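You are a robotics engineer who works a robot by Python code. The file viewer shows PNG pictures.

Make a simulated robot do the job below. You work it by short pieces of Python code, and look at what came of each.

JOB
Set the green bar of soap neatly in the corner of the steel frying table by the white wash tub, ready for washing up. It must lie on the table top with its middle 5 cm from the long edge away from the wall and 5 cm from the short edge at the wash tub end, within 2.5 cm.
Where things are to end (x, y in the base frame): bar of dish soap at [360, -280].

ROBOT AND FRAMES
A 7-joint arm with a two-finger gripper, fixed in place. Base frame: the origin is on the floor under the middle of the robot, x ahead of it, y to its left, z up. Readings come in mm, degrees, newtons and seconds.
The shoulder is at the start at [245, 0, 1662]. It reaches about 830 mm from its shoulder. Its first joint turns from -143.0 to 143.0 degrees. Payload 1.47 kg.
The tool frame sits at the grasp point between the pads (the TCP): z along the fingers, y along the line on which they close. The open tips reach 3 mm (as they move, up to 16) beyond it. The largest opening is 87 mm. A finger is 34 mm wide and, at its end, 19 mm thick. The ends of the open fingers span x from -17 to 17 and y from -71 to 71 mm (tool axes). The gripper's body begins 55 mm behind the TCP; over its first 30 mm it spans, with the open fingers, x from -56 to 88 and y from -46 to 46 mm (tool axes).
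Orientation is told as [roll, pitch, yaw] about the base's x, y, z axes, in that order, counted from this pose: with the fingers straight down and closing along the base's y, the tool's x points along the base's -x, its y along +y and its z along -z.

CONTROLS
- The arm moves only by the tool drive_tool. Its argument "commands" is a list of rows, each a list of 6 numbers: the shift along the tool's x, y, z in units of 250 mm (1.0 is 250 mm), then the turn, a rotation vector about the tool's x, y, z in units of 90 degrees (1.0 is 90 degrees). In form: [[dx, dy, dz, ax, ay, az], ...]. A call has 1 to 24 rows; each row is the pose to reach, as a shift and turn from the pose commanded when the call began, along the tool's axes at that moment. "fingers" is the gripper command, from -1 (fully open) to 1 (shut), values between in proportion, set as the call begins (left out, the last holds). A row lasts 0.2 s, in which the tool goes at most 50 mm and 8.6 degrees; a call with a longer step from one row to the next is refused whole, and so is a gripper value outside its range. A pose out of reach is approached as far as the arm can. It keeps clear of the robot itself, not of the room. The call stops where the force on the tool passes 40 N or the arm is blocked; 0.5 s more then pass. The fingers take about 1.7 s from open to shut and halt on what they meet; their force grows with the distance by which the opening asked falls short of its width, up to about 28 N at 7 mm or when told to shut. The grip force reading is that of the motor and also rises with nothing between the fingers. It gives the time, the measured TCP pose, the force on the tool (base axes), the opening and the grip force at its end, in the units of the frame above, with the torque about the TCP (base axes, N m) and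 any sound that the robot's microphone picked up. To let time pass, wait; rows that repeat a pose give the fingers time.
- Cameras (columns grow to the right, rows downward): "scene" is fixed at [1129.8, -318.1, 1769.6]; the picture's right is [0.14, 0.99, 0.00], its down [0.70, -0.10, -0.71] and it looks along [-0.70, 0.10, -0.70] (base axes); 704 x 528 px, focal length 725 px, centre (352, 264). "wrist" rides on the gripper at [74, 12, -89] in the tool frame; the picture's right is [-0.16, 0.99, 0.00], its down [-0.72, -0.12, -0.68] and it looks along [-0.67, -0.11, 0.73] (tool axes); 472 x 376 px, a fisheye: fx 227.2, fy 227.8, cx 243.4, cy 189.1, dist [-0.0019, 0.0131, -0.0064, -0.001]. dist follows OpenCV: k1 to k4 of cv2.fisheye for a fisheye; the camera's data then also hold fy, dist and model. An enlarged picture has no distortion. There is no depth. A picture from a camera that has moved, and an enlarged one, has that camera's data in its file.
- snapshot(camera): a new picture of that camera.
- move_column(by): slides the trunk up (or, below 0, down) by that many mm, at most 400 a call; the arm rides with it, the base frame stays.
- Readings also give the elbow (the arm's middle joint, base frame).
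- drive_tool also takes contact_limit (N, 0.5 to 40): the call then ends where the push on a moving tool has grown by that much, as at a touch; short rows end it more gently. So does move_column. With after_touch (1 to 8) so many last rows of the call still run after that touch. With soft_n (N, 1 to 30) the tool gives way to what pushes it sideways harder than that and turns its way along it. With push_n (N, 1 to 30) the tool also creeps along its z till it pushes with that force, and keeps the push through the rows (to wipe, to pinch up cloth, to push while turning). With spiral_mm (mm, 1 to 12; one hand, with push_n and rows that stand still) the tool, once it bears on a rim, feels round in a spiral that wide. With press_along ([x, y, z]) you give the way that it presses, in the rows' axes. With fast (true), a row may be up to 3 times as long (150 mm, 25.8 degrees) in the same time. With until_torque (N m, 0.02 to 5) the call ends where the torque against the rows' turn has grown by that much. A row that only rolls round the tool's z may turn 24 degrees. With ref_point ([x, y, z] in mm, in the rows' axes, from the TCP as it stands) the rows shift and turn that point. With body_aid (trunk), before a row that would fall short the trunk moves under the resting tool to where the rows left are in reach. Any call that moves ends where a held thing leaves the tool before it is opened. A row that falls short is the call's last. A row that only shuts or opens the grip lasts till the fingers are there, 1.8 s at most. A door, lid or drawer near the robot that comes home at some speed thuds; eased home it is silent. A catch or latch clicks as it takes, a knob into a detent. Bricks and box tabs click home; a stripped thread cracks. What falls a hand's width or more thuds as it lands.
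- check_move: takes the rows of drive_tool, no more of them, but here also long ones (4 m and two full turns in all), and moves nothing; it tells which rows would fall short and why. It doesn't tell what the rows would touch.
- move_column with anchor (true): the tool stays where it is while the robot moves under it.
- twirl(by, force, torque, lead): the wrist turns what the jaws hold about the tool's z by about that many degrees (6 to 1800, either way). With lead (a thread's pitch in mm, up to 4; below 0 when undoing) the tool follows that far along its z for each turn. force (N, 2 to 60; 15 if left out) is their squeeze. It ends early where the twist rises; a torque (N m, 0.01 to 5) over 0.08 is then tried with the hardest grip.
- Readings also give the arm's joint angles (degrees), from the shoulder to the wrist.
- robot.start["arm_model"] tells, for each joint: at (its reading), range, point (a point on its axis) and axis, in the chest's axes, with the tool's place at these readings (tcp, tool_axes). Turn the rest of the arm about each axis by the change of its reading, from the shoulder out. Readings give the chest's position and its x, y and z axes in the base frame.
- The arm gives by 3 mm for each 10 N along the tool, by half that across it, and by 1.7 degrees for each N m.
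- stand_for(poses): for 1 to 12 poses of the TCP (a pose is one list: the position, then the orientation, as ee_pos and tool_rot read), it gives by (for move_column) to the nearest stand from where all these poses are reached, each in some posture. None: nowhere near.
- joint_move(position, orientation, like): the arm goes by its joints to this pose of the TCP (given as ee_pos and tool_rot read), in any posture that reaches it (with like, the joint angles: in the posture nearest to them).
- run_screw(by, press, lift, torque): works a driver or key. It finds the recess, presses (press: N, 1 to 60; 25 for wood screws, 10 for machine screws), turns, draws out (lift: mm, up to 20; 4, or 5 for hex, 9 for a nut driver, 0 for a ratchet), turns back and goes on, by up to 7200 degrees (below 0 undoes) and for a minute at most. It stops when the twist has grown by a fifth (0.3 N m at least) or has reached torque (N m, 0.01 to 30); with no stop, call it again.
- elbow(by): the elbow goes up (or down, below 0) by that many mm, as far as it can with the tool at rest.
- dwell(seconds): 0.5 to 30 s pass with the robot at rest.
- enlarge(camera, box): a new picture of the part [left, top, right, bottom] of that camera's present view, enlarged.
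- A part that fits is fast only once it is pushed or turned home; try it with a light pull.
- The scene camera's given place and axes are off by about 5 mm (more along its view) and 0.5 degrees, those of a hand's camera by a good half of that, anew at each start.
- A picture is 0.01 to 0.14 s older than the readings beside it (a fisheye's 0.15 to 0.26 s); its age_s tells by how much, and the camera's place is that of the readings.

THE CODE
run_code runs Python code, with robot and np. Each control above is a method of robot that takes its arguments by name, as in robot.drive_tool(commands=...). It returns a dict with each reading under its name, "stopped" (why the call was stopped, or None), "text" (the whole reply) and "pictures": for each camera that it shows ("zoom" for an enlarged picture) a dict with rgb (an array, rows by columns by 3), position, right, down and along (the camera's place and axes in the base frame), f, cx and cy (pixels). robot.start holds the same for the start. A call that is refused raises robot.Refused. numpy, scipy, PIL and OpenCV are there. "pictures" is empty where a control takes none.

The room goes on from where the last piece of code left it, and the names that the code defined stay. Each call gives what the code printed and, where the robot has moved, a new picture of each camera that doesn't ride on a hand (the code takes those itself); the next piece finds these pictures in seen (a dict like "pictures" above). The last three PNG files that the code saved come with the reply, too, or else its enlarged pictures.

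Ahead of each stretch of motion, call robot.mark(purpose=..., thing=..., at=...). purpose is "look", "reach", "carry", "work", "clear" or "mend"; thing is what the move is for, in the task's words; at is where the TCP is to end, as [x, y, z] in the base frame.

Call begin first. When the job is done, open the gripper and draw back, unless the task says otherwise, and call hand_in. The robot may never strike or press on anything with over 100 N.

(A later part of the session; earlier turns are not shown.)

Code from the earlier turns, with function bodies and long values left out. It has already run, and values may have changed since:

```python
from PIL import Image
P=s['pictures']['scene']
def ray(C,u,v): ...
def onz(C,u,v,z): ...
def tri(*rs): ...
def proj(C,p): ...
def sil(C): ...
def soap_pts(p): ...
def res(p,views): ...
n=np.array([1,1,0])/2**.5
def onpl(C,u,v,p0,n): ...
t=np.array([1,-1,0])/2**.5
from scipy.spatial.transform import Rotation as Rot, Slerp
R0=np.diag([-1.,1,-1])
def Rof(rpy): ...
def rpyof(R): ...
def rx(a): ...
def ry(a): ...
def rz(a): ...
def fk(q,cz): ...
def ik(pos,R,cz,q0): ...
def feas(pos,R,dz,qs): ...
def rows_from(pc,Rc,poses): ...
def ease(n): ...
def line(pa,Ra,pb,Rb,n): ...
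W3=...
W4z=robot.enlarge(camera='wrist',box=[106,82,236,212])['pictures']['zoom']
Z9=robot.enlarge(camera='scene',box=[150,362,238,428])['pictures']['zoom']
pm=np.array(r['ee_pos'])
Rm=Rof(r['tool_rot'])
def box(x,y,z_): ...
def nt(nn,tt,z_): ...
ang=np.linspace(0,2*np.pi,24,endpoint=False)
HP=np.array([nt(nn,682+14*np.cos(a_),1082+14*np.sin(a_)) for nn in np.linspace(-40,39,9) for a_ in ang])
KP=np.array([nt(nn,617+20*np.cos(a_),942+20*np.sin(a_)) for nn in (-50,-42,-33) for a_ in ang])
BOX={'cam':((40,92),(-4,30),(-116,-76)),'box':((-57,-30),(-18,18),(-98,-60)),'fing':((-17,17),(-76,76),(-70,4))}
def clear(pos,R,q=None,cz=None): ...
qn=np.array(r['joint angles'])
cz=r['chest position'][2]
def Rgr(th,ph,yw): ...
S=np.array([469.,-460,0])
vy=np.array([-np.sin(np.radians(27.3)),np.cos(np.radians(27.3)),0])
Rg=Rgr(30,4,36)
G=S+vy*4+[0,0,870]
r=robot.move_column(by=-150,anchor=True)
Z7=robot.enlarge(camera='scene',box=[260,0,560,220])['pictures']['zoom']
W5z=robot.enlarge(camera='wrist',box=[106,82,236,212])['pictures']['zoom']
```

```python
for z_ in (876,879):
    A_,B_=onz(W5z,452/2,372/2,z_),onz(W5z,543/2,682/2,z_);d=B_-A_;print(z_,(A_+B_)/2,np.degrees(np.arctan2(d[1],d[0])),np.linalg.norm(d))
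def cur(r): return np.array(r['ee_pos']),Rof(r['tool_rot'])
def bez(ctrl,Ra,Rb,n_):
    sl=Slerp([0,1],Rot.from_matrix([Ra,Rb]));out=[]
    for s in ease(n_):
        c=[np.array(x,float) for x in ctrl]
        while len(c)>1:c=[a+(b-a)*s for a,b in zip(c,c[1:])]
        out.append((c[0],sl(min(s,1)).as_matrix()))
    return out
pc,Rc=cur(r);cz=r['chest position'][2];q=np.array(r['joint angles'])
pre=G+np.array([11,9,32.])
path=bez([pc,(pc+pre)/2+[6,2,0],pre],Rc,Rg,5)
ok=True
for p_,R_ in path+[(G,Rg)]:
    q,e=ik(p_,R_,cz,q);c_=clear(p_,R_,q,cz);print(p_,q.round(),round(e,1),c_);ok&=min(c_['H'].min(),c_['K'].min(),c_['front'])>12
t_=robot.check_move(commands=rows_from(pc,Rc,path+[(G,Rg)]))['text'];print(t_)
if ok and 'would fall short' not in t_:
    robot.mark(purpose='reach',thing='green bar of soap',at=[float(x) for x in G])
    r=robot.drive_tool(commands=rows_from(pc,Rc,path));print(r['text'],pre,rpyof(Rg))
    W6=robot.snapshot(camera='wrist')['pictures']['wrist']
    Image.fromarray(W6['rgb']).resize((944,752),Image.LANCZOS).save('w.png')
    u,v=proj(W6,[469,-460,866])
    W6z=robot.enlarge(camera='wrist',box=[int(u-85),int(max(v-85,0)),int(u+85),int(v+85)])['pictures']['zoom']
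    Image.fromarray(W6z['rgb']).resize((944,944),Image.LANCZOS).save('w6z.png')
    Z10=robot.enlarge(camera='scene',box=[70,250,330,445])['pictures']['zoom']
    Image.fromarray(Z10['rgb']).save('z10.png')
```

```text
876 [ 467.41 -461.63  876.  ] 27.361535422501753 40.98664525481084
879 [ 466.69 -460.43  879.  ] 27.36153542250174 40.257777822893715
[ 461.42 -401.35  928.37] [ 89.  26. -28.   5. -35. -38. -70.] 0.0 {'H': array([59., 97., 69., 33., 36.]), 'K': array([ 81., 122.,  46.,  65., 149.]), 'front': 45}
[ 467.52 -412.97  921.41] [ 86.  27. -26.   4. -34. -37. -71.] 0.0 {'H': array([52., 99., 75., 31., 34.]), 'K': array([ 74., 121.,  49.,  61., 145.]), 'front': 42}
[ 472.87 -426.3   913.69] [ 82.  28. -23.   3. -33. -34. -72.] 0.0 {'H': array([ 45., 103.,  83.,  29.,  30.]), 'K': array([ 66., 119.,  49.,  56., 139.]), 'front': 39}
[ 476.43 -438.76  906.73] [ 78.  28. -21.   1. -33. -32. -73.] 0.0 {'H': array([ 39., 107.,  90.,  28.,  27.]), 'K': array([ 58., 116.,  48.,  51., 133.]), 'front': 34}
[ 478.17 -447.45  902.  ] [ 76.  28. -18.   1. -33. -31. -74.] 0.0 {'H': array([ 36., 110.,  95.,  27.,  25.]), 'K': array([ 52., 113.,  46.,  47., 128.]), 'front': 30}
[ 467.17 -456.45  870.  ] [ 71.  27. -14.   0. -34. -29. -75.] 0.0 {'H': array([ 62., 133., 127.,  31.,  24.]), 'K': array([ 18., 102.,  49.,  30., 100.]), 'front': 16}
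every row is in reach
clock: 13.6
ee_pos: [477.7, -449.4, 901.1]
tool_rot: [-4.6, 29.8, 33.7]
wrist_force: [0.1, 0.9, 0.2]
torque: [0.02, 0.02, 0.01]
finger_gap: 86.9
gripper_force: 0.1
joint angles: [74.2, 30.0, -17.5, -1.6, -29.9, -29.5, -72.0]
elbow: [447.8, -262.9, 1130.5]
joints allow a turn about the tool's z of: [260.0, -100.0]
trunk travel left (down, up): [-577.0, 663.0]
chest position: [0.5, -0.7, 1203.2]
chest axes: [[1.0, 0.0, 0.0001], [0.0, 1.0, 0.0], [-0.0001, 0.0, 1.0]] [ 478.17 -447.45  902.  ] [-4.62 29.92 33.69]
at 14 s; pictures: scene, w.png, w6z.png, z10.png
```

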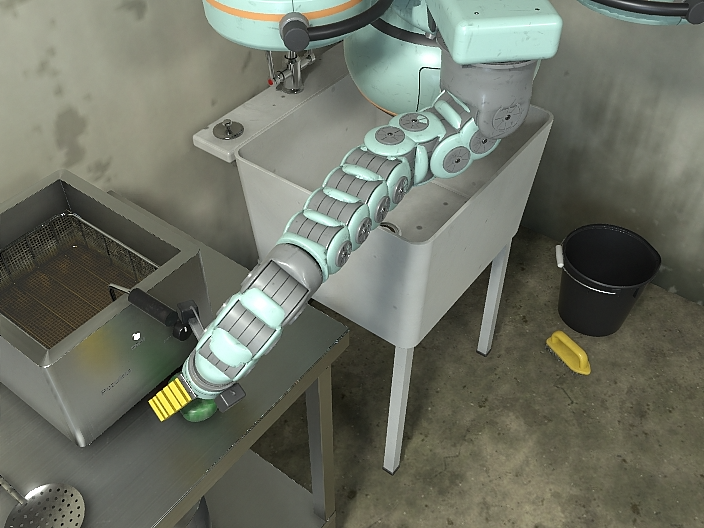

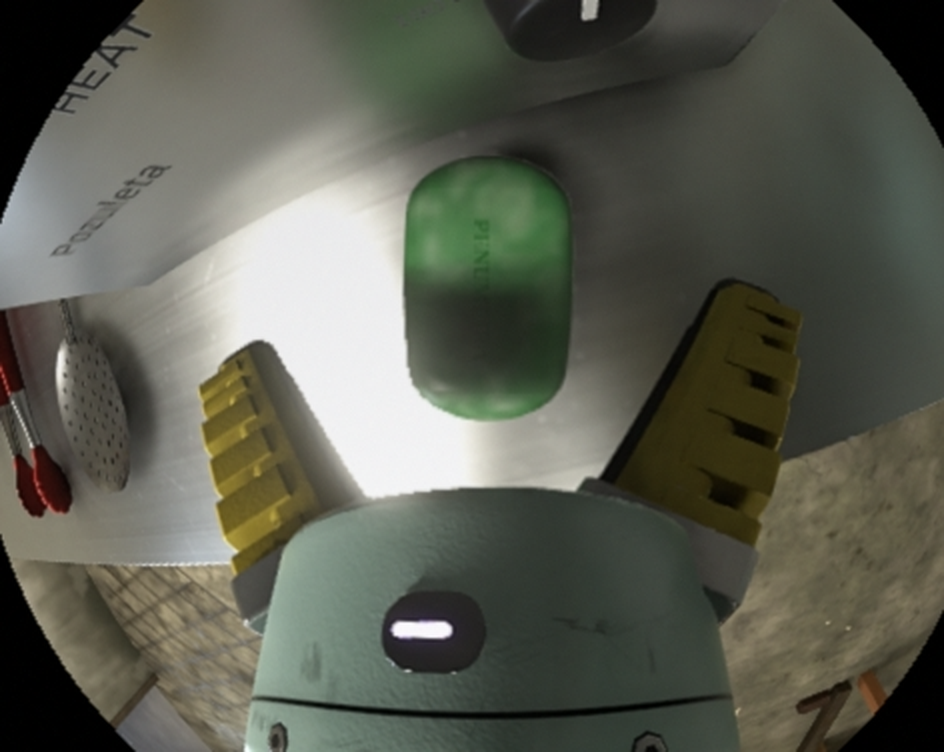

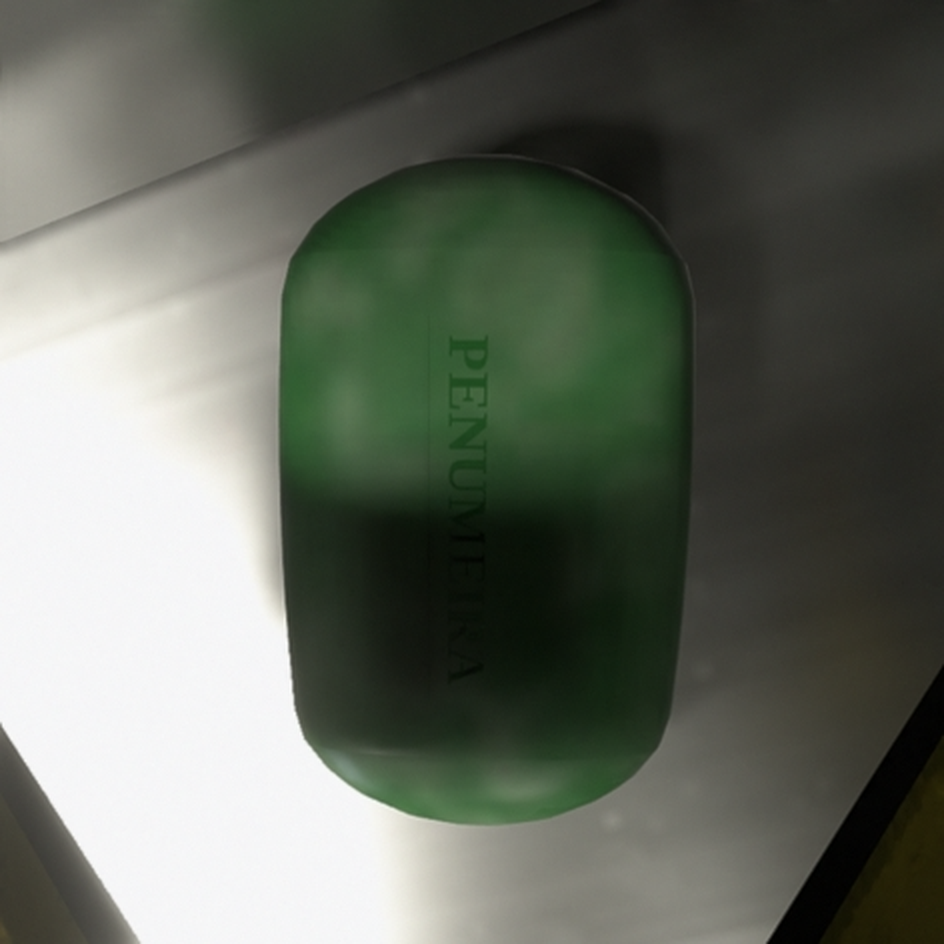

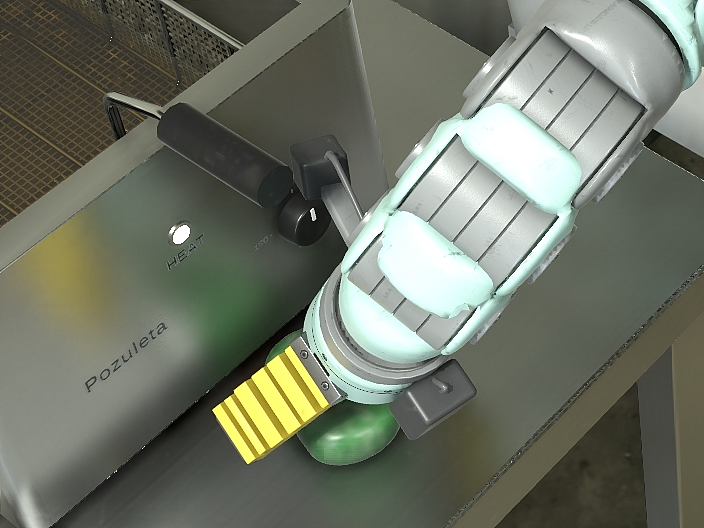

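```python
for z_ in (874,877,880):
    A_,B_=onz(W6z,468/2,350/2,z_),onz(W6z,466/2,668/2,z_);d=B_-A_;print(z_,(A_+B_)/2,np.degrees(np.arctan2(d[1],d[0])),np.linalg.norm(d))
print(tri(ray(W6z,468/2,350/2),ray(W5z,452/2,372/2)),tri(ray(W6z,466/2,668/2),ray(W5z,543/2,682/2)))
print(tri(ray(W6z,468/2,350/2),ray(W4z,459/2,392/2)),tri(ray(W6z,466/2,668/2),ray(W4z,549/2,697/2)))
print(tri(ray(W6z,468/2,350/2),ray(Z9,280,143)),tri(ray(W6z,466/2,668/2),ray(Z9,379,291)))
e_=[onz(W6z,u/2,v/2,861) for u,v in ((279,480),(692,480),(487,154),(484,825))]
print('width',np.linalg.norm(e_[0]-e_[1]),'len',np.linalg.norm(e_[2]-e_[3]),(e_[0]+e_[1])/2,(e_[2]+e_[3])/2)
k_=tri(ray(W6,590/2,8/2),ray(W3,275/2,118/2));print('knob',k_,k_[0]@n,k_[0]@t)
```

```text
874 [ 467.66 -460.83  874.  ] 27.440146126340228 40.95026916035653
877 [ 467.3  -460.46  877.  ] 27.440146126340313 40.07588618896104
880 [ 466.94 -460.1   880.  ] 27.44014612634029 39.20150321756559
(array([ 449.18, -469.54,  878.87]), [np.float64(0.40355555328129), np.float64(0.4035555532814229)]) (array([ 484.52, -451.12,  879.18]), [np.float64(0.01889679747908615), np.float64(0.018896797479299676)])
(array([ 450.2 , -469.08,  878.05]), [np.float64(0.7917267434238053), np.float64(0.7917267434239739)]) (array([ 486.1 , -450.94,  876.52]), [np.float64(0.9321128030369294), np.float64(0.9321128030368874)])
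(array([ 449.44, -473.44,  874.92]), [np.float64(3.298338001720825), np.float64(3.2983380017207455)]) (array([ 485.77, -454.54,  875.87]), [np.float64(3.2616936078826364), np.float64(3.2616936078826844)])
width 59.26880531401746 len 93.74360373980049 [ 464.07 -463.05  861.  ] [ 467.89 -460.08  861.  ]
knob (array([ 411.43, -457.72,  948.52]), [np.float64(0.8186272360276774), np.float64(0.8186272360276707)]) -32.73498093761216 614.5839674346997
at 14 s; pictures: none, as the robot has not moved
```

```python
pc,Rc=cur(r);G=np.array([466.5,-458.7,870.5])
pc=(pc+pre)/2
rows=rows_from(pc,Rg,line(pc,Rg,G,Rg,3))
t_=robot.check_move(commands=rows)['text'];print(t_,clear(G,Rg))
if 'would fall short' not in t_:
    robot.mark(purpose='reach',thing='green bar of soap',at=[float(x) for x in G])
    r=robot.drive_tool(commands=rows,contact_limit=5);print(r['text'])
    if r['stopped'] is None and np.linalg.norm(np.array(r['ee_pos'])-G)<5:
        r=robot.drive_tool(commands=[[0]*6],fingers=1);print(r['text'])
    W7=robot.snapshot(camera='wrist')['pictures']['wrist']
    Image.fromarray(W7['rgb']).resize((944,752),Image.LANCZOS).save('w.png')
    Z10=robot.enlarge(camera='scene',box=[70,270,310,450])['pictures']['zoom']
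    Image.fromarray(Z10['rgb']).save('z10.png')
```

```text
every row is in reach {'H': array([ 61., 132., 126.,  28.]), 'K': array([ 17., 100.,  47.,  28.]), 'front': 14}
clock: 15.4
ee_pos: [467.5, -460.5, 870.1]
tool_rot: [-4.6, 29.8, 33.7]
wrist_force: [-1.2, -0.4, -0.3]
torque: [-0.01, 0.04, 0.0]
finger_gap: 86.9
gripper_force: 0.0
joint angles: [68.2, 28.2, -12.0, -1.1, -32.6, -27.9, -74.6]
elbow: [445.8, -267.1, 1104.9]
joints allow a turn about the tool's z of: [260.0, -100.0]
trunk travel left (down, up): [-577.0, 663.0]
chest position: [0.4, -0.7, 1203.2]
chest axes: [[1.0, 0.0, 0.0], [0.0, 1.0, 0.0], [0.0, 0.0, 1.0]]
clock: 17.2
ee_pos: [467.3, -460.7, 870.6]
tool_rot: [-4.6, 29.9, 33.6]
wrist_force: [0.6, -0.1, 2.7]
mean force: [-0.39, 0.5, 1.09]
torque: [0.08, 0.04, -0.01]
finger_gap: 51.9
gripper_force: 26.1
joint angles: [67.5, 28.2, -11.6, -1.0, -32.5, -28.0, -75.0]
elbow: [446.0, -271.5, 1102.8]
joints allow a turn about the tool's z of: [260.0, -100.0]
trunk travel left (down, up): [-577.0, 663.0]
chest position: [0.5, -0.8, 1203.2]
chest axes: [[1.0, 0.0, 0.0001], [0.0, 1.0, -0.0001], [-0.0001, 0.0001, 1.0]]
at 17 s; pictures: scene, w.png, z10.png
```

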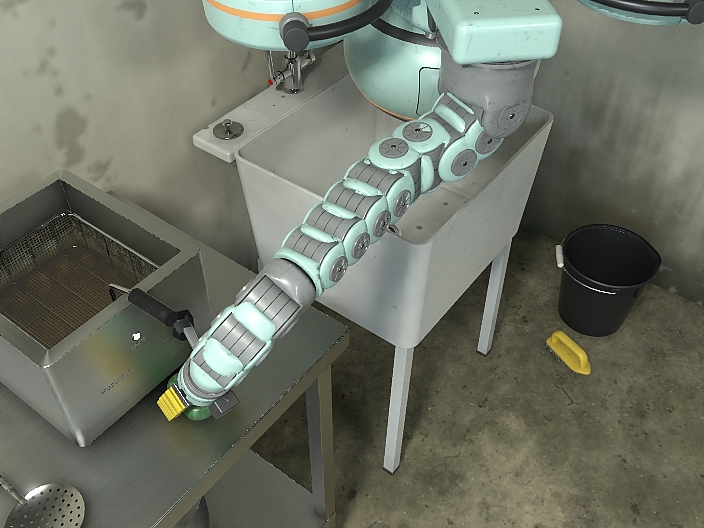

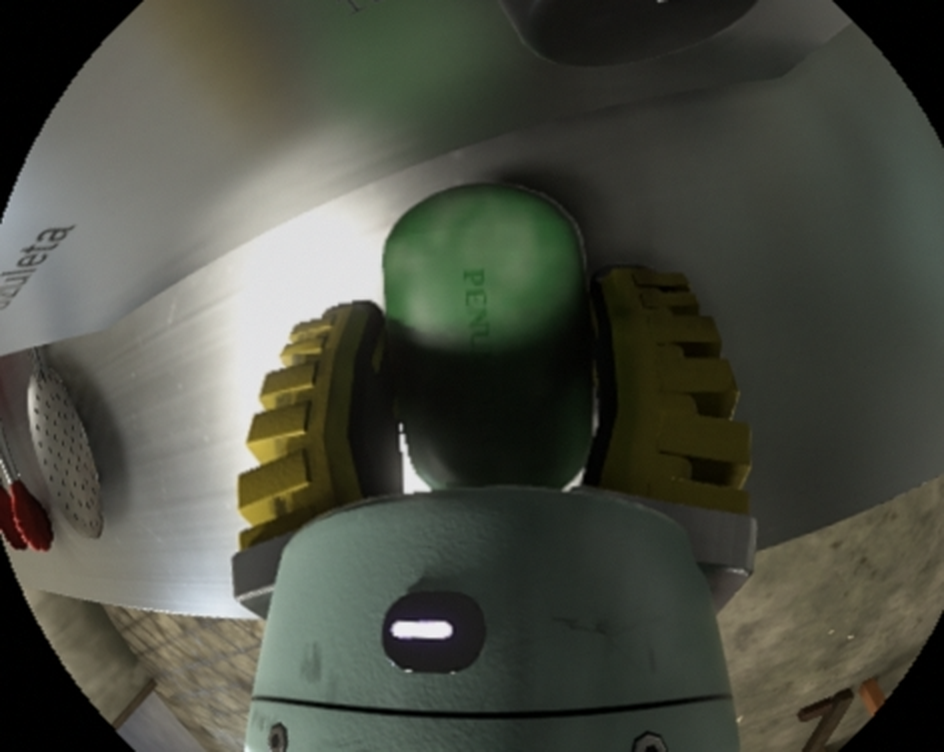

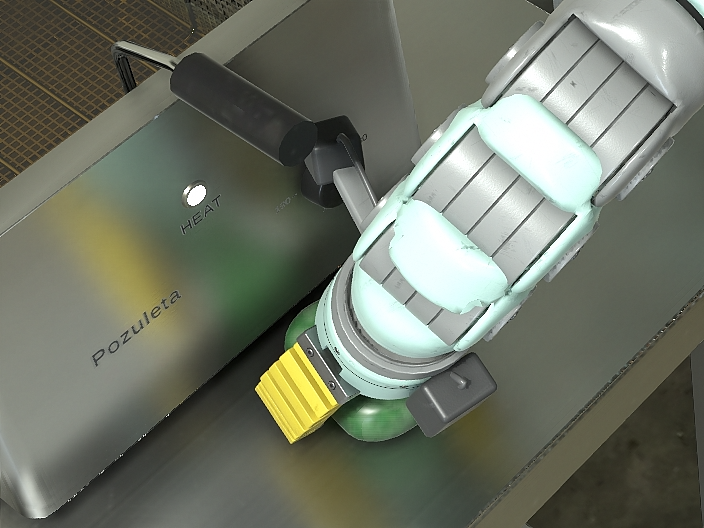

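```python
W7z=robot.enlarge(camera='wrist',box=[155,80,335,260])['pictures']['zoom']
gam=lambda im:(255*(im/255.)**0.55).astype(np.uint8)
Image.fromarray(gam(W7z['rgb'])).resize((944,944),Image.LANCZOS).save('w7z.png')
pg,Rgm=cur(r)
print(onz(W7,474/2,277/2,877),onz(W7,477/2,343/2,877))
```

```text
[ 450.16 -470.47  877.  ] [ 463.67 -462.54  877.  ]
at 17 s; pictures: w7z.png
```

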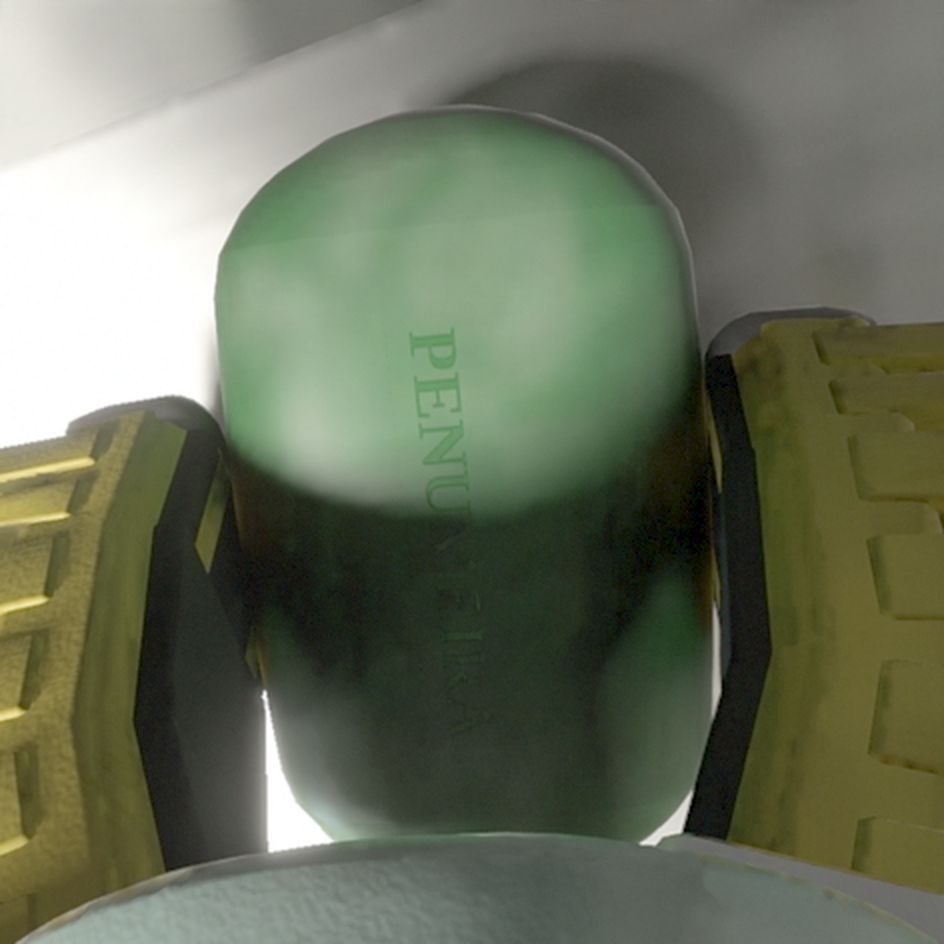

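```python
A_,B_=onz(W7z,433/2,341/2,877),onz(W7z,473/2,718/2,877);d=B_-A_;hd=np.degrees(np.arctan2(d[1],d[0]));Sc=(A_+B_)/2+[0.5,-1,0]
print(Sc,hd,np.linalg.norm(d))
Rz_=rz(np.radians(45-hd));Rp=Rz_@Rgm
off=Rz_@(pg-Sc);T=np.array([358+off[0],-281+off[1],pg[2]]);print('T',T,rpyof(Rp))
over=T+[0,0,12]
path=bez([pg,pg+[22,30,42],T+[20,-20,50],over],Rgm,Rp,12)
q=np.array(r['joint angles']);ok=True
for p_,R_ in path:
    q,e=ik(p_,R_,cz,q);c_=clear(p_,R_,q,cz);print(p_,round(p_@n),q.round(),round(e,1),c_['H'].min(),c_['K'].min(),c_['front'],'low',fk(q,cz)[2][:-3,2].min().round());ok&=min(c_['H'].min(),c_['K'].min(),c_['front'])>12
rows=rows_from(pg,Rgm,path)
t_=robot.check_move(commands=rows_from(pg,Rgm,path+[(T,Rp)]))['text'];print(t_)
if ok and 'would fall short' not in t_:
    robot.mark(purpose='carry',thing='green bar of soap',at=[float(x) for x in T])
    r=robot.drive_tool(commands=rows);print(r['text'])
    W8=robot.snapshot(camera='wrist')['pictures']['wrist']
    Image.fromarray(W8['rgb']).resize((944,752),Image.LANCZOS).save('w.png')
    W8z=robot.enlarge(camera='wrist',box=[155,80,335,260])['pictures']['zoom']
    Image.fromarray(gam(W8z['rgb'])).resize((944,944),Image.LANCZOS).save('w8z.png')
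    Z11=robot.enlarge(camera='scene',box=[230,260,390,380])['pictures']['zoom']
    Image.fromarray(Z11['rgb']).save('z11.png')
```

```text
[ 466.85 -460.45  877.  ] 33.906321342538135 40.36093402023921
T [ 358.49 -281.16  870.6 ] [-4.6  29.9  44.69]
[ 469.67 -455.3   876.82] 10 [ 71.  30. -14.  -3. -31. -27. -72.] 0.0 23.0 25.0 18 low 1072.0
[ 469.86 -445.9   884.27] 17 [ 73.  32. -17.  -6. -27. -25. -68.] 0.0 27.0 34.0 25 low 1081.0
[ 466.14 -431.85  891.88] 24 [ 73.  36. -19. -11. -21. -22. -65.] 0.0 36.0 44.0 32 low 1090.0
[ 457.69 -413.26  898.67] 31 [ 89.  37. -32.  -9. -11. -24. -63.] 0.0 51.0 50.0 39 low 1097.0
[ 444.78 -391.12  903.77] 38 [ 96.  37. -36.  -8.  -9. -26. -63.] 13.0 61.0 53.0 46 low 1099.0
[ 428.65 -367.18  906.6 ] 43 [ 95.  37. -36.  -8.  -7. -27. -63.] 33.8 68.0 56.0 51 low 1095.0
[ 411.16 -343.56  906.85] 48 [ 93.  37. -36.  -9.  -6. -28. -62.] 54.1 78.0 61.0 55 low 1088.0
[ 394.37 -322.35  904.57] 51 [ 91.  37. -36. -10.  -6. -27. -61.] 71.6 91.0 70.0 58 low 1074.0
[ 380.05 -305.15  900.16] 53 [ 88.  37. -36. -11.  -6. -26. -59.] 84.8 109.0 82.0 60 low 1057.0
[ 369.27 -292.78  894.34] 54 [ 85.  37. -36. -13.  -6. -25. -56.] 92.9 131.0 95.0 61 low 1037.0
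[ 362.28 -285.09  888.11] 55 [ 81.  37. -36. -16.  -7. -22. -52.] 96.3 155.0 104.0 61 low 1018.0
[ 358.49 -281.16  882.6 ] 55 [ 78.  37. -36. -17.  -7. -21. -50.] 96.6 167.0 110.0 61 low 1008.0
every row is in reach
clock: 20.9
ee_pos: [357.7, -279.6, 882.9]
tool_rot: [-4.6, 30.0, 44.8]
wrist_force: [1.0, -0.7, -1.5]
torque: [-0.04, 0.03, 0.02]
finger_gap: 51.9
gripper_force: 25.9
joint angles: [44.8, 5.4, -29.3, 33.6, -95.9, -32.5, -142.8]
elbow: [435.2, -36.8, 1007.9]
joints allow a turn about the tool's z of: [310.0, -30.0]
trunk travel left (down, up): [-577.0, 663.0]
chest position: [0.3, -0.1, 1202.4]
chest axes: [[1.0, 0.0, -0.0001], [0.0, 1.0, 0.0], [0.0001, 0.0, 1.0]]
at 21 s; pictures: scene, w.png, w8z.png, z11.png
```

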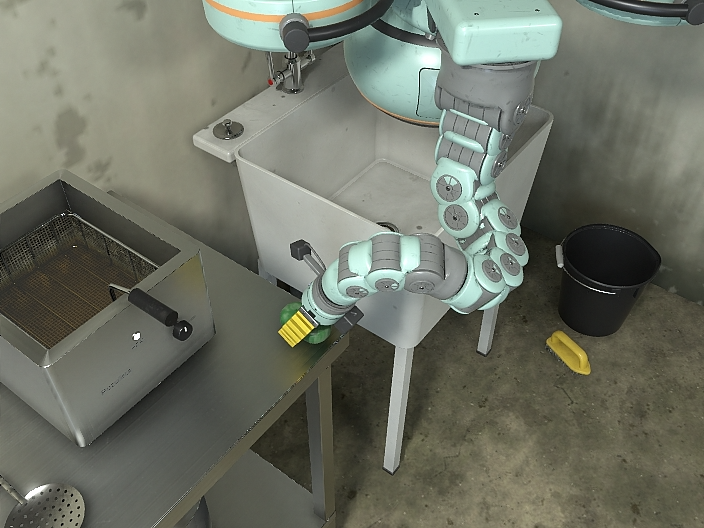

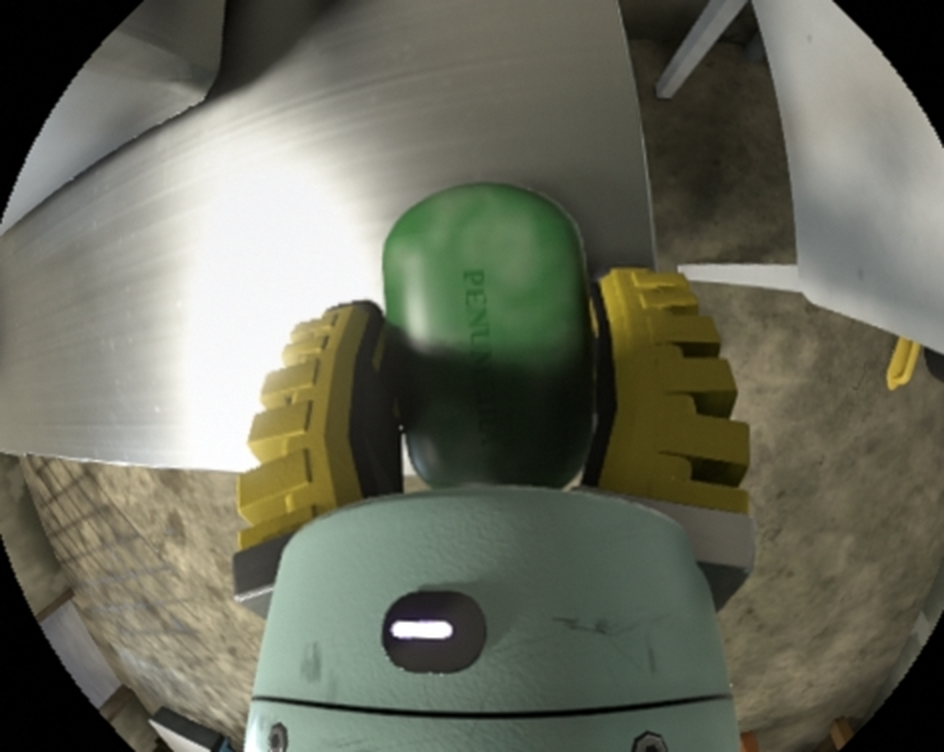

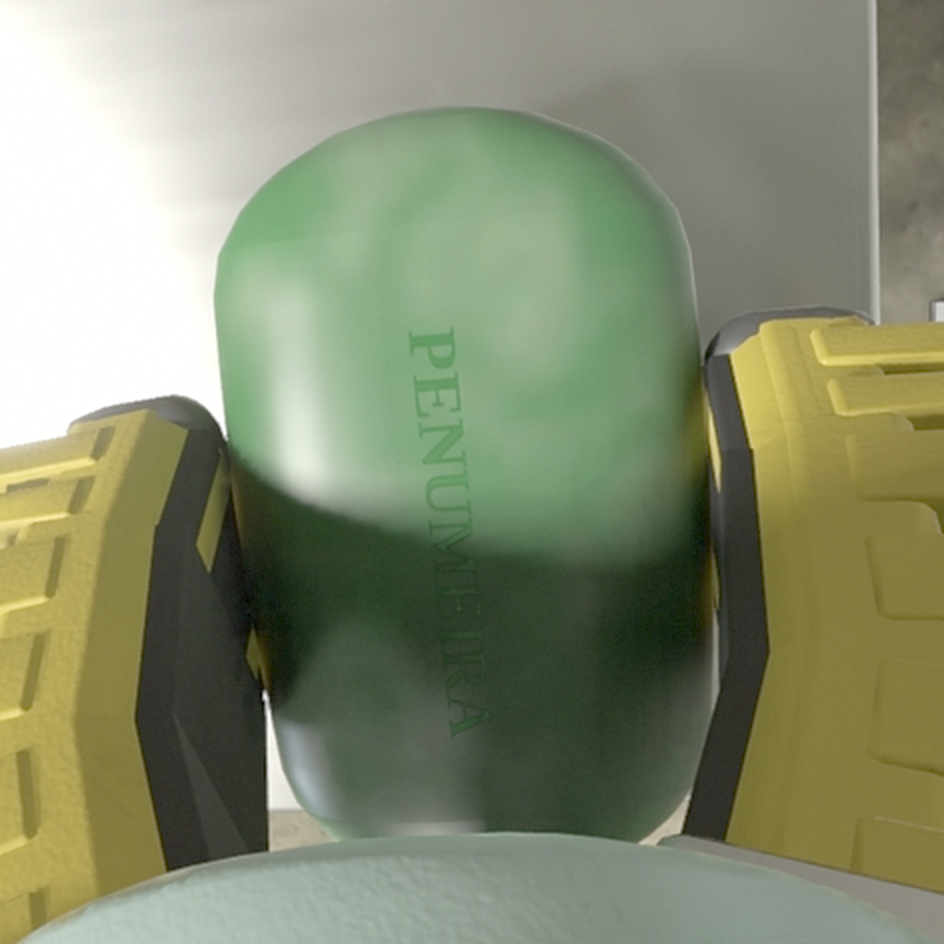

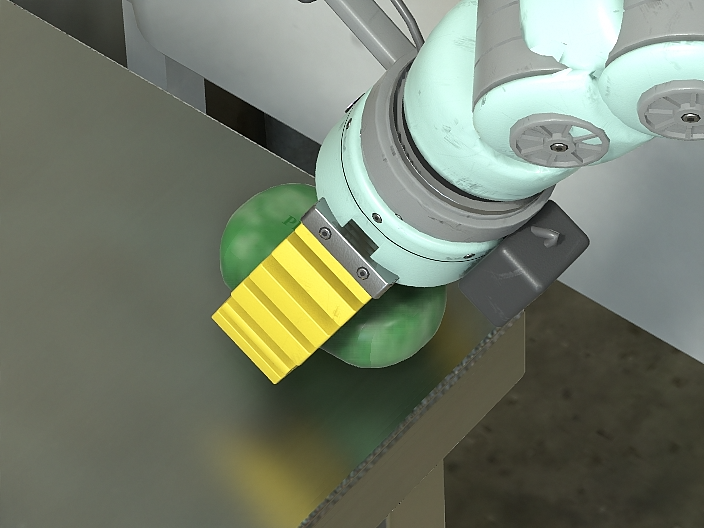

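```python
pc,Rc=cur(r);zt=844
A_,B_=onz(W8z,433/2,341/2,889.3),onz(W8z,473/2,720/2,889.3);c_=(A_+B_)/2;d=B_-A_
e1=[onz(W8z,877/2,v/2,zt) for v in (5,300)];e2=[onz(W8z,285/2,810/2,zt),onz(W8,120/2,463/2,zt)]
ds,dl=c_@t-e1[1]@t,e2[0]@n-c_@n
print(c_,np.degrees(np.arctan2(d[1],d[0])),'to short',[c_@t-e@t for e in e1],'to long',[e@n-c_@n for e in e2])
if abs(ds-50)<8 and abs(dl-50)<8:
    Td=np.array([T[0],T[1],867.5]);pb=(pc+over)/2
    robot.mark(purpose='carry',thing='green bar of soap',at=[float(x) for x in T])
    r=robot.drive_tool(commands=rows_from(pb,Rp,line(pb,Rp,Td,Rp,5)),contact_limit=3);print(r['text'])
    W9=robot.snapshot(camera='wrist')['pictures']['wrist']
    Image.fromarray(W9['rgb']).resize((944,752),Image.LANCZOS).save('w.png')
```

```text
[ 358.06 -278.39  889.3 ] 45.112640725336206 to short [np.float64(53.65138602930057), np.float64(53.278046418568124)] to long [np.float64(52.355314869663694), np.float64(52.294559159836375)]
clock: 22.5
ee_pos: [359.3, -281.2, 871.2]
tool_rot: [-4.4, 30.1, 45.0]
wrist_force: [0.5, 0.2, 0.9]
torque: [0.05, 0.05, 0.02]
finger_gap: 51.9
gripper_force: 25.7
joint angles: [46.2, 4.7, -29.6, 33.1, -94.3, -31.9, -140.7]
elbow: [427.5, -40.0, 1003.2]
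joints allow a turn about the tool's z of: [310.0, -30.0]
trunk travel left (down, up): [-577.0, 663.0]
chest position: [0.5, -0.2, 1202.4]
chest axes: [[1.0, 0.0, 0.0001], [0.0, 1.0, -0.0001], [-0.0001, 0.0001, 1.0]]
stopped in row 5: the force on the tool changed by as much as was asked; the commanded pose now lies on the row's line, as far along as the tool got
at 23 s; pictures: scene, w.png
```

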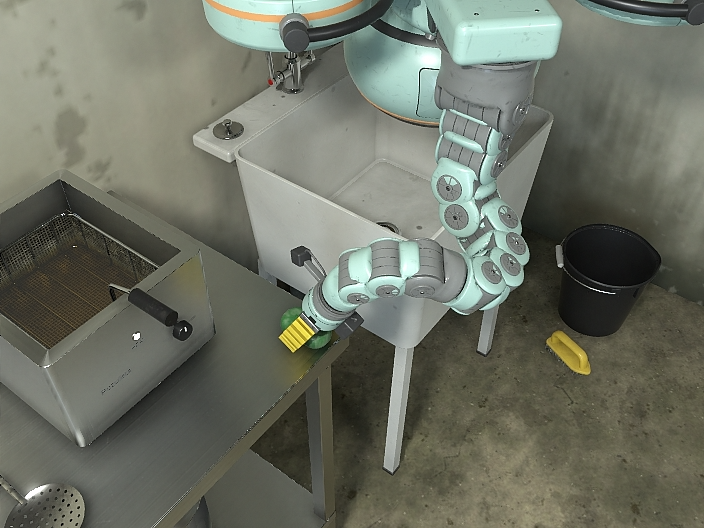

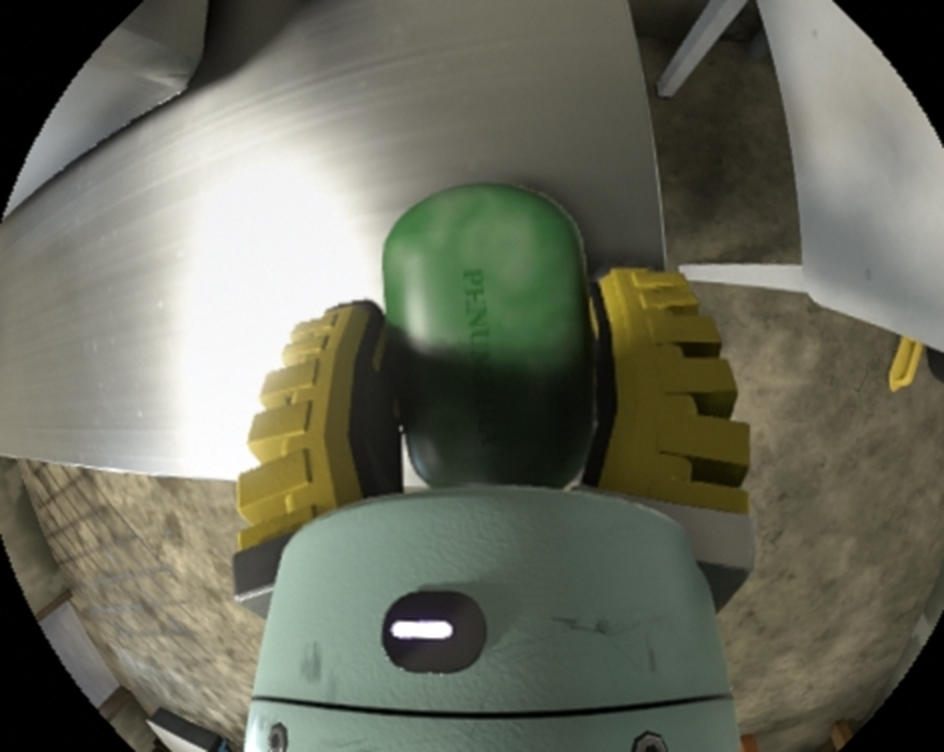

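```python
pc,Rc=cur(r);back=pc+np.array([55,30,100.])
rows=rows_from(pc,Rc,bez([pc,pc-Rc[:,2]*55,back],Rc,Rc,5))
t_=robot.check_move(commands=rows)['text'];print(t_)
if 'would fall short' not in t_:
    robot.mark(purpose='clear',thing='green bar of soap',at=[float(x) for x in back])
    r=robot.drive_tool(commands=[[0]*6],fingers=-1);print(r['finger_gap'],r['stopped'],r['wrist_force'])
    if r['finger_gap']>70:
        r=robot.drive_tool(commands=rows);print(r['text'])
    W10=robot.snapshot(camera='wrist')['pictures']['wrist']
    u,v=proj(W10,[359,-270,860])
    W10z=robot.enlarge(camera='wrist',box=[int(u-75),int(max(v-75,0)),int(u+75),int(v+75)])['pictures']['zoom']
    Image.fromarray(W10z['rgb']).resize((944,944),Image.LANCZOS).save('w10z.png')
    Z11=robot.enlarge(camera='scene',box=[90,220,370,430])['pictures']['zoom']
    Image.fromarray(Z11['rgb']).save('z11.png')
```

```text
every row is in reach
86.9 None [0.5, -0.9, -0.5]
clock: 25.0
ee_pos: [413.1, -250.5, 970.2]
tool_rot: [-4.6, 30.1, 44.9]
wrist_force: [0.7, -0.3, 0.3]
torque: [0.0, -0.03, 0.01]
finger_gap: 86.9
gripper_force: 0.0
joint angles: [35.1, 12.3, -30.5, 31.7, -115.6, -36.9, -141.6]
elbow: [482.3, -23.9, 1074.3]
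joints allow a turn about the tool's z of: [310.0, -30.0]
trunk travel left (down, up): [-577.0, 663.0]
chest position: [0.4, -0.1, 1202.2]
chest axes: [[1.0, 0.0, 0.0], [0.0, 1.0, -0.0001], [0.0, 0.0001, 1.0]]
at 25 s; pictures: scene, w10z.png, z11.png
```

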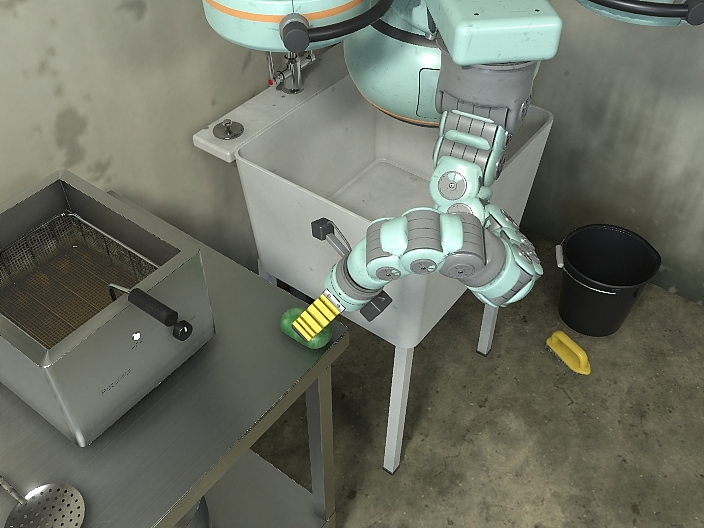

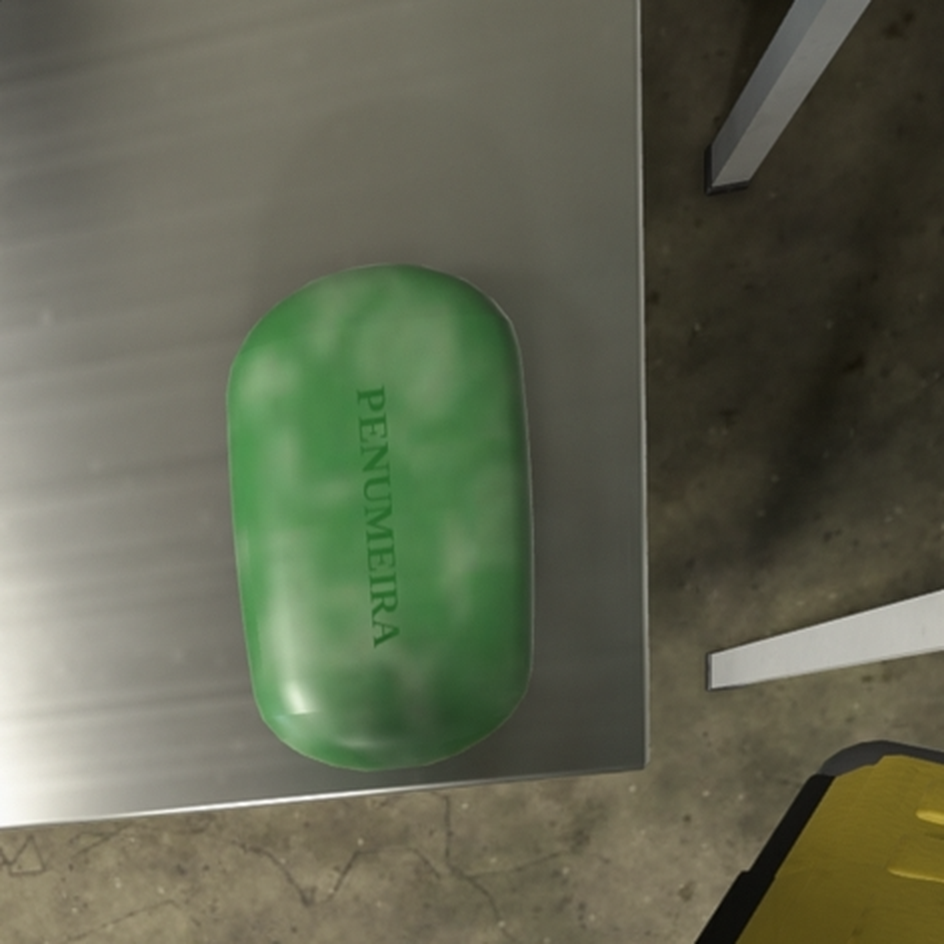

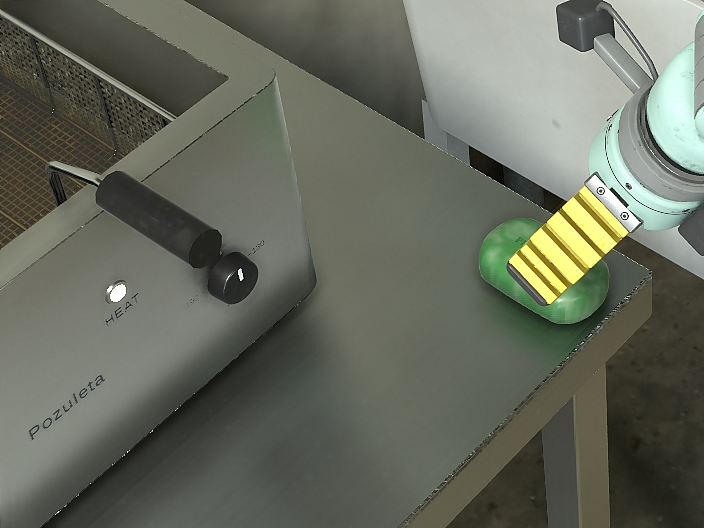

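```python
A_,B_=onz(W10z,371/2,397/2,877),onz(W10z,386/2,635/2,877);c_=(A_+B_)/2;d=B_-A_
K=onz(W10z,648/2,768/2,844)
print(c_,np.degrees(np.arctan2(d[1],d[0])),'corner',K,'to short',(c_-K)@t,'to long',(K-c_)@n)
Pn=robot.snapshot(camera='scene')['pictures']['scene']
Image.fromarray(np.hstack([P['rgb'],Pn['rgb']])).save('cmp.png')
Zt=robot.enlarge(camera='scene',box=[260,0,470,110])['pictures']['zoom']
Image.fromarray(Zt['rgb']).save('tap.png')
```

```text
[ 357.3  -281.07  877.  ] 44.73078250307545 corner [ 355.35 -208.28  844.  ] to short 52.85781870223291 to long 50.092639031195866
at 25 s; pictures: cmp.png, tap.png
```

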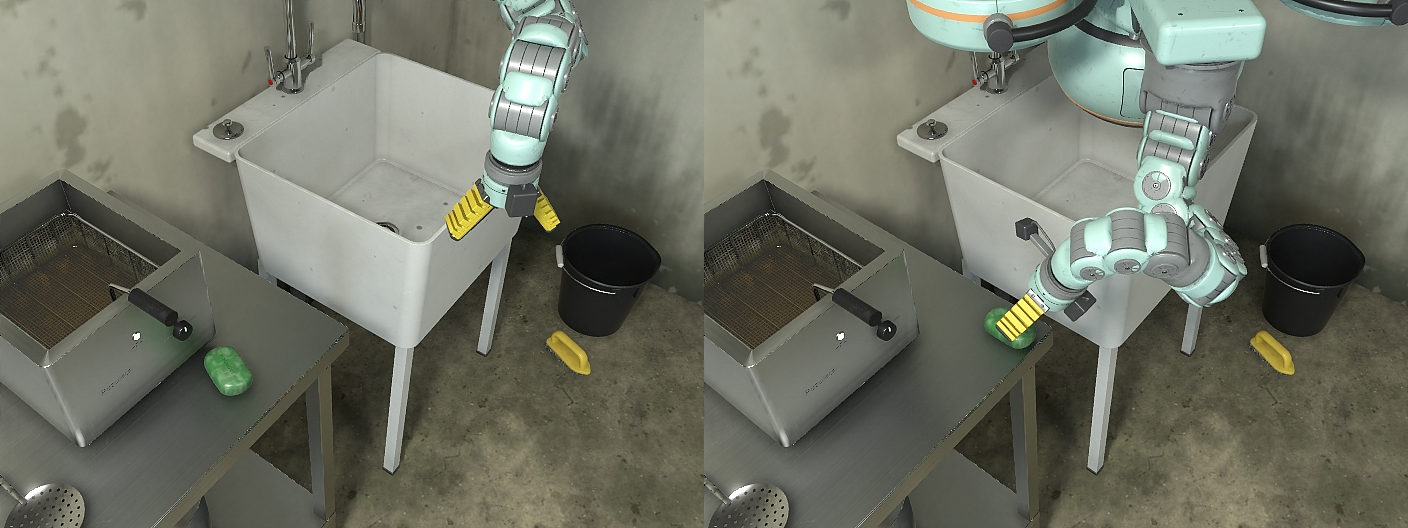

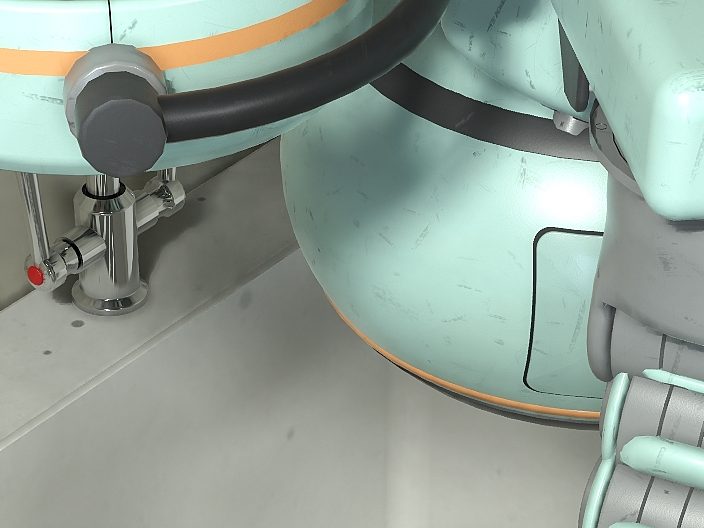

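Request:
hand_in()

```text
Handed in.
```

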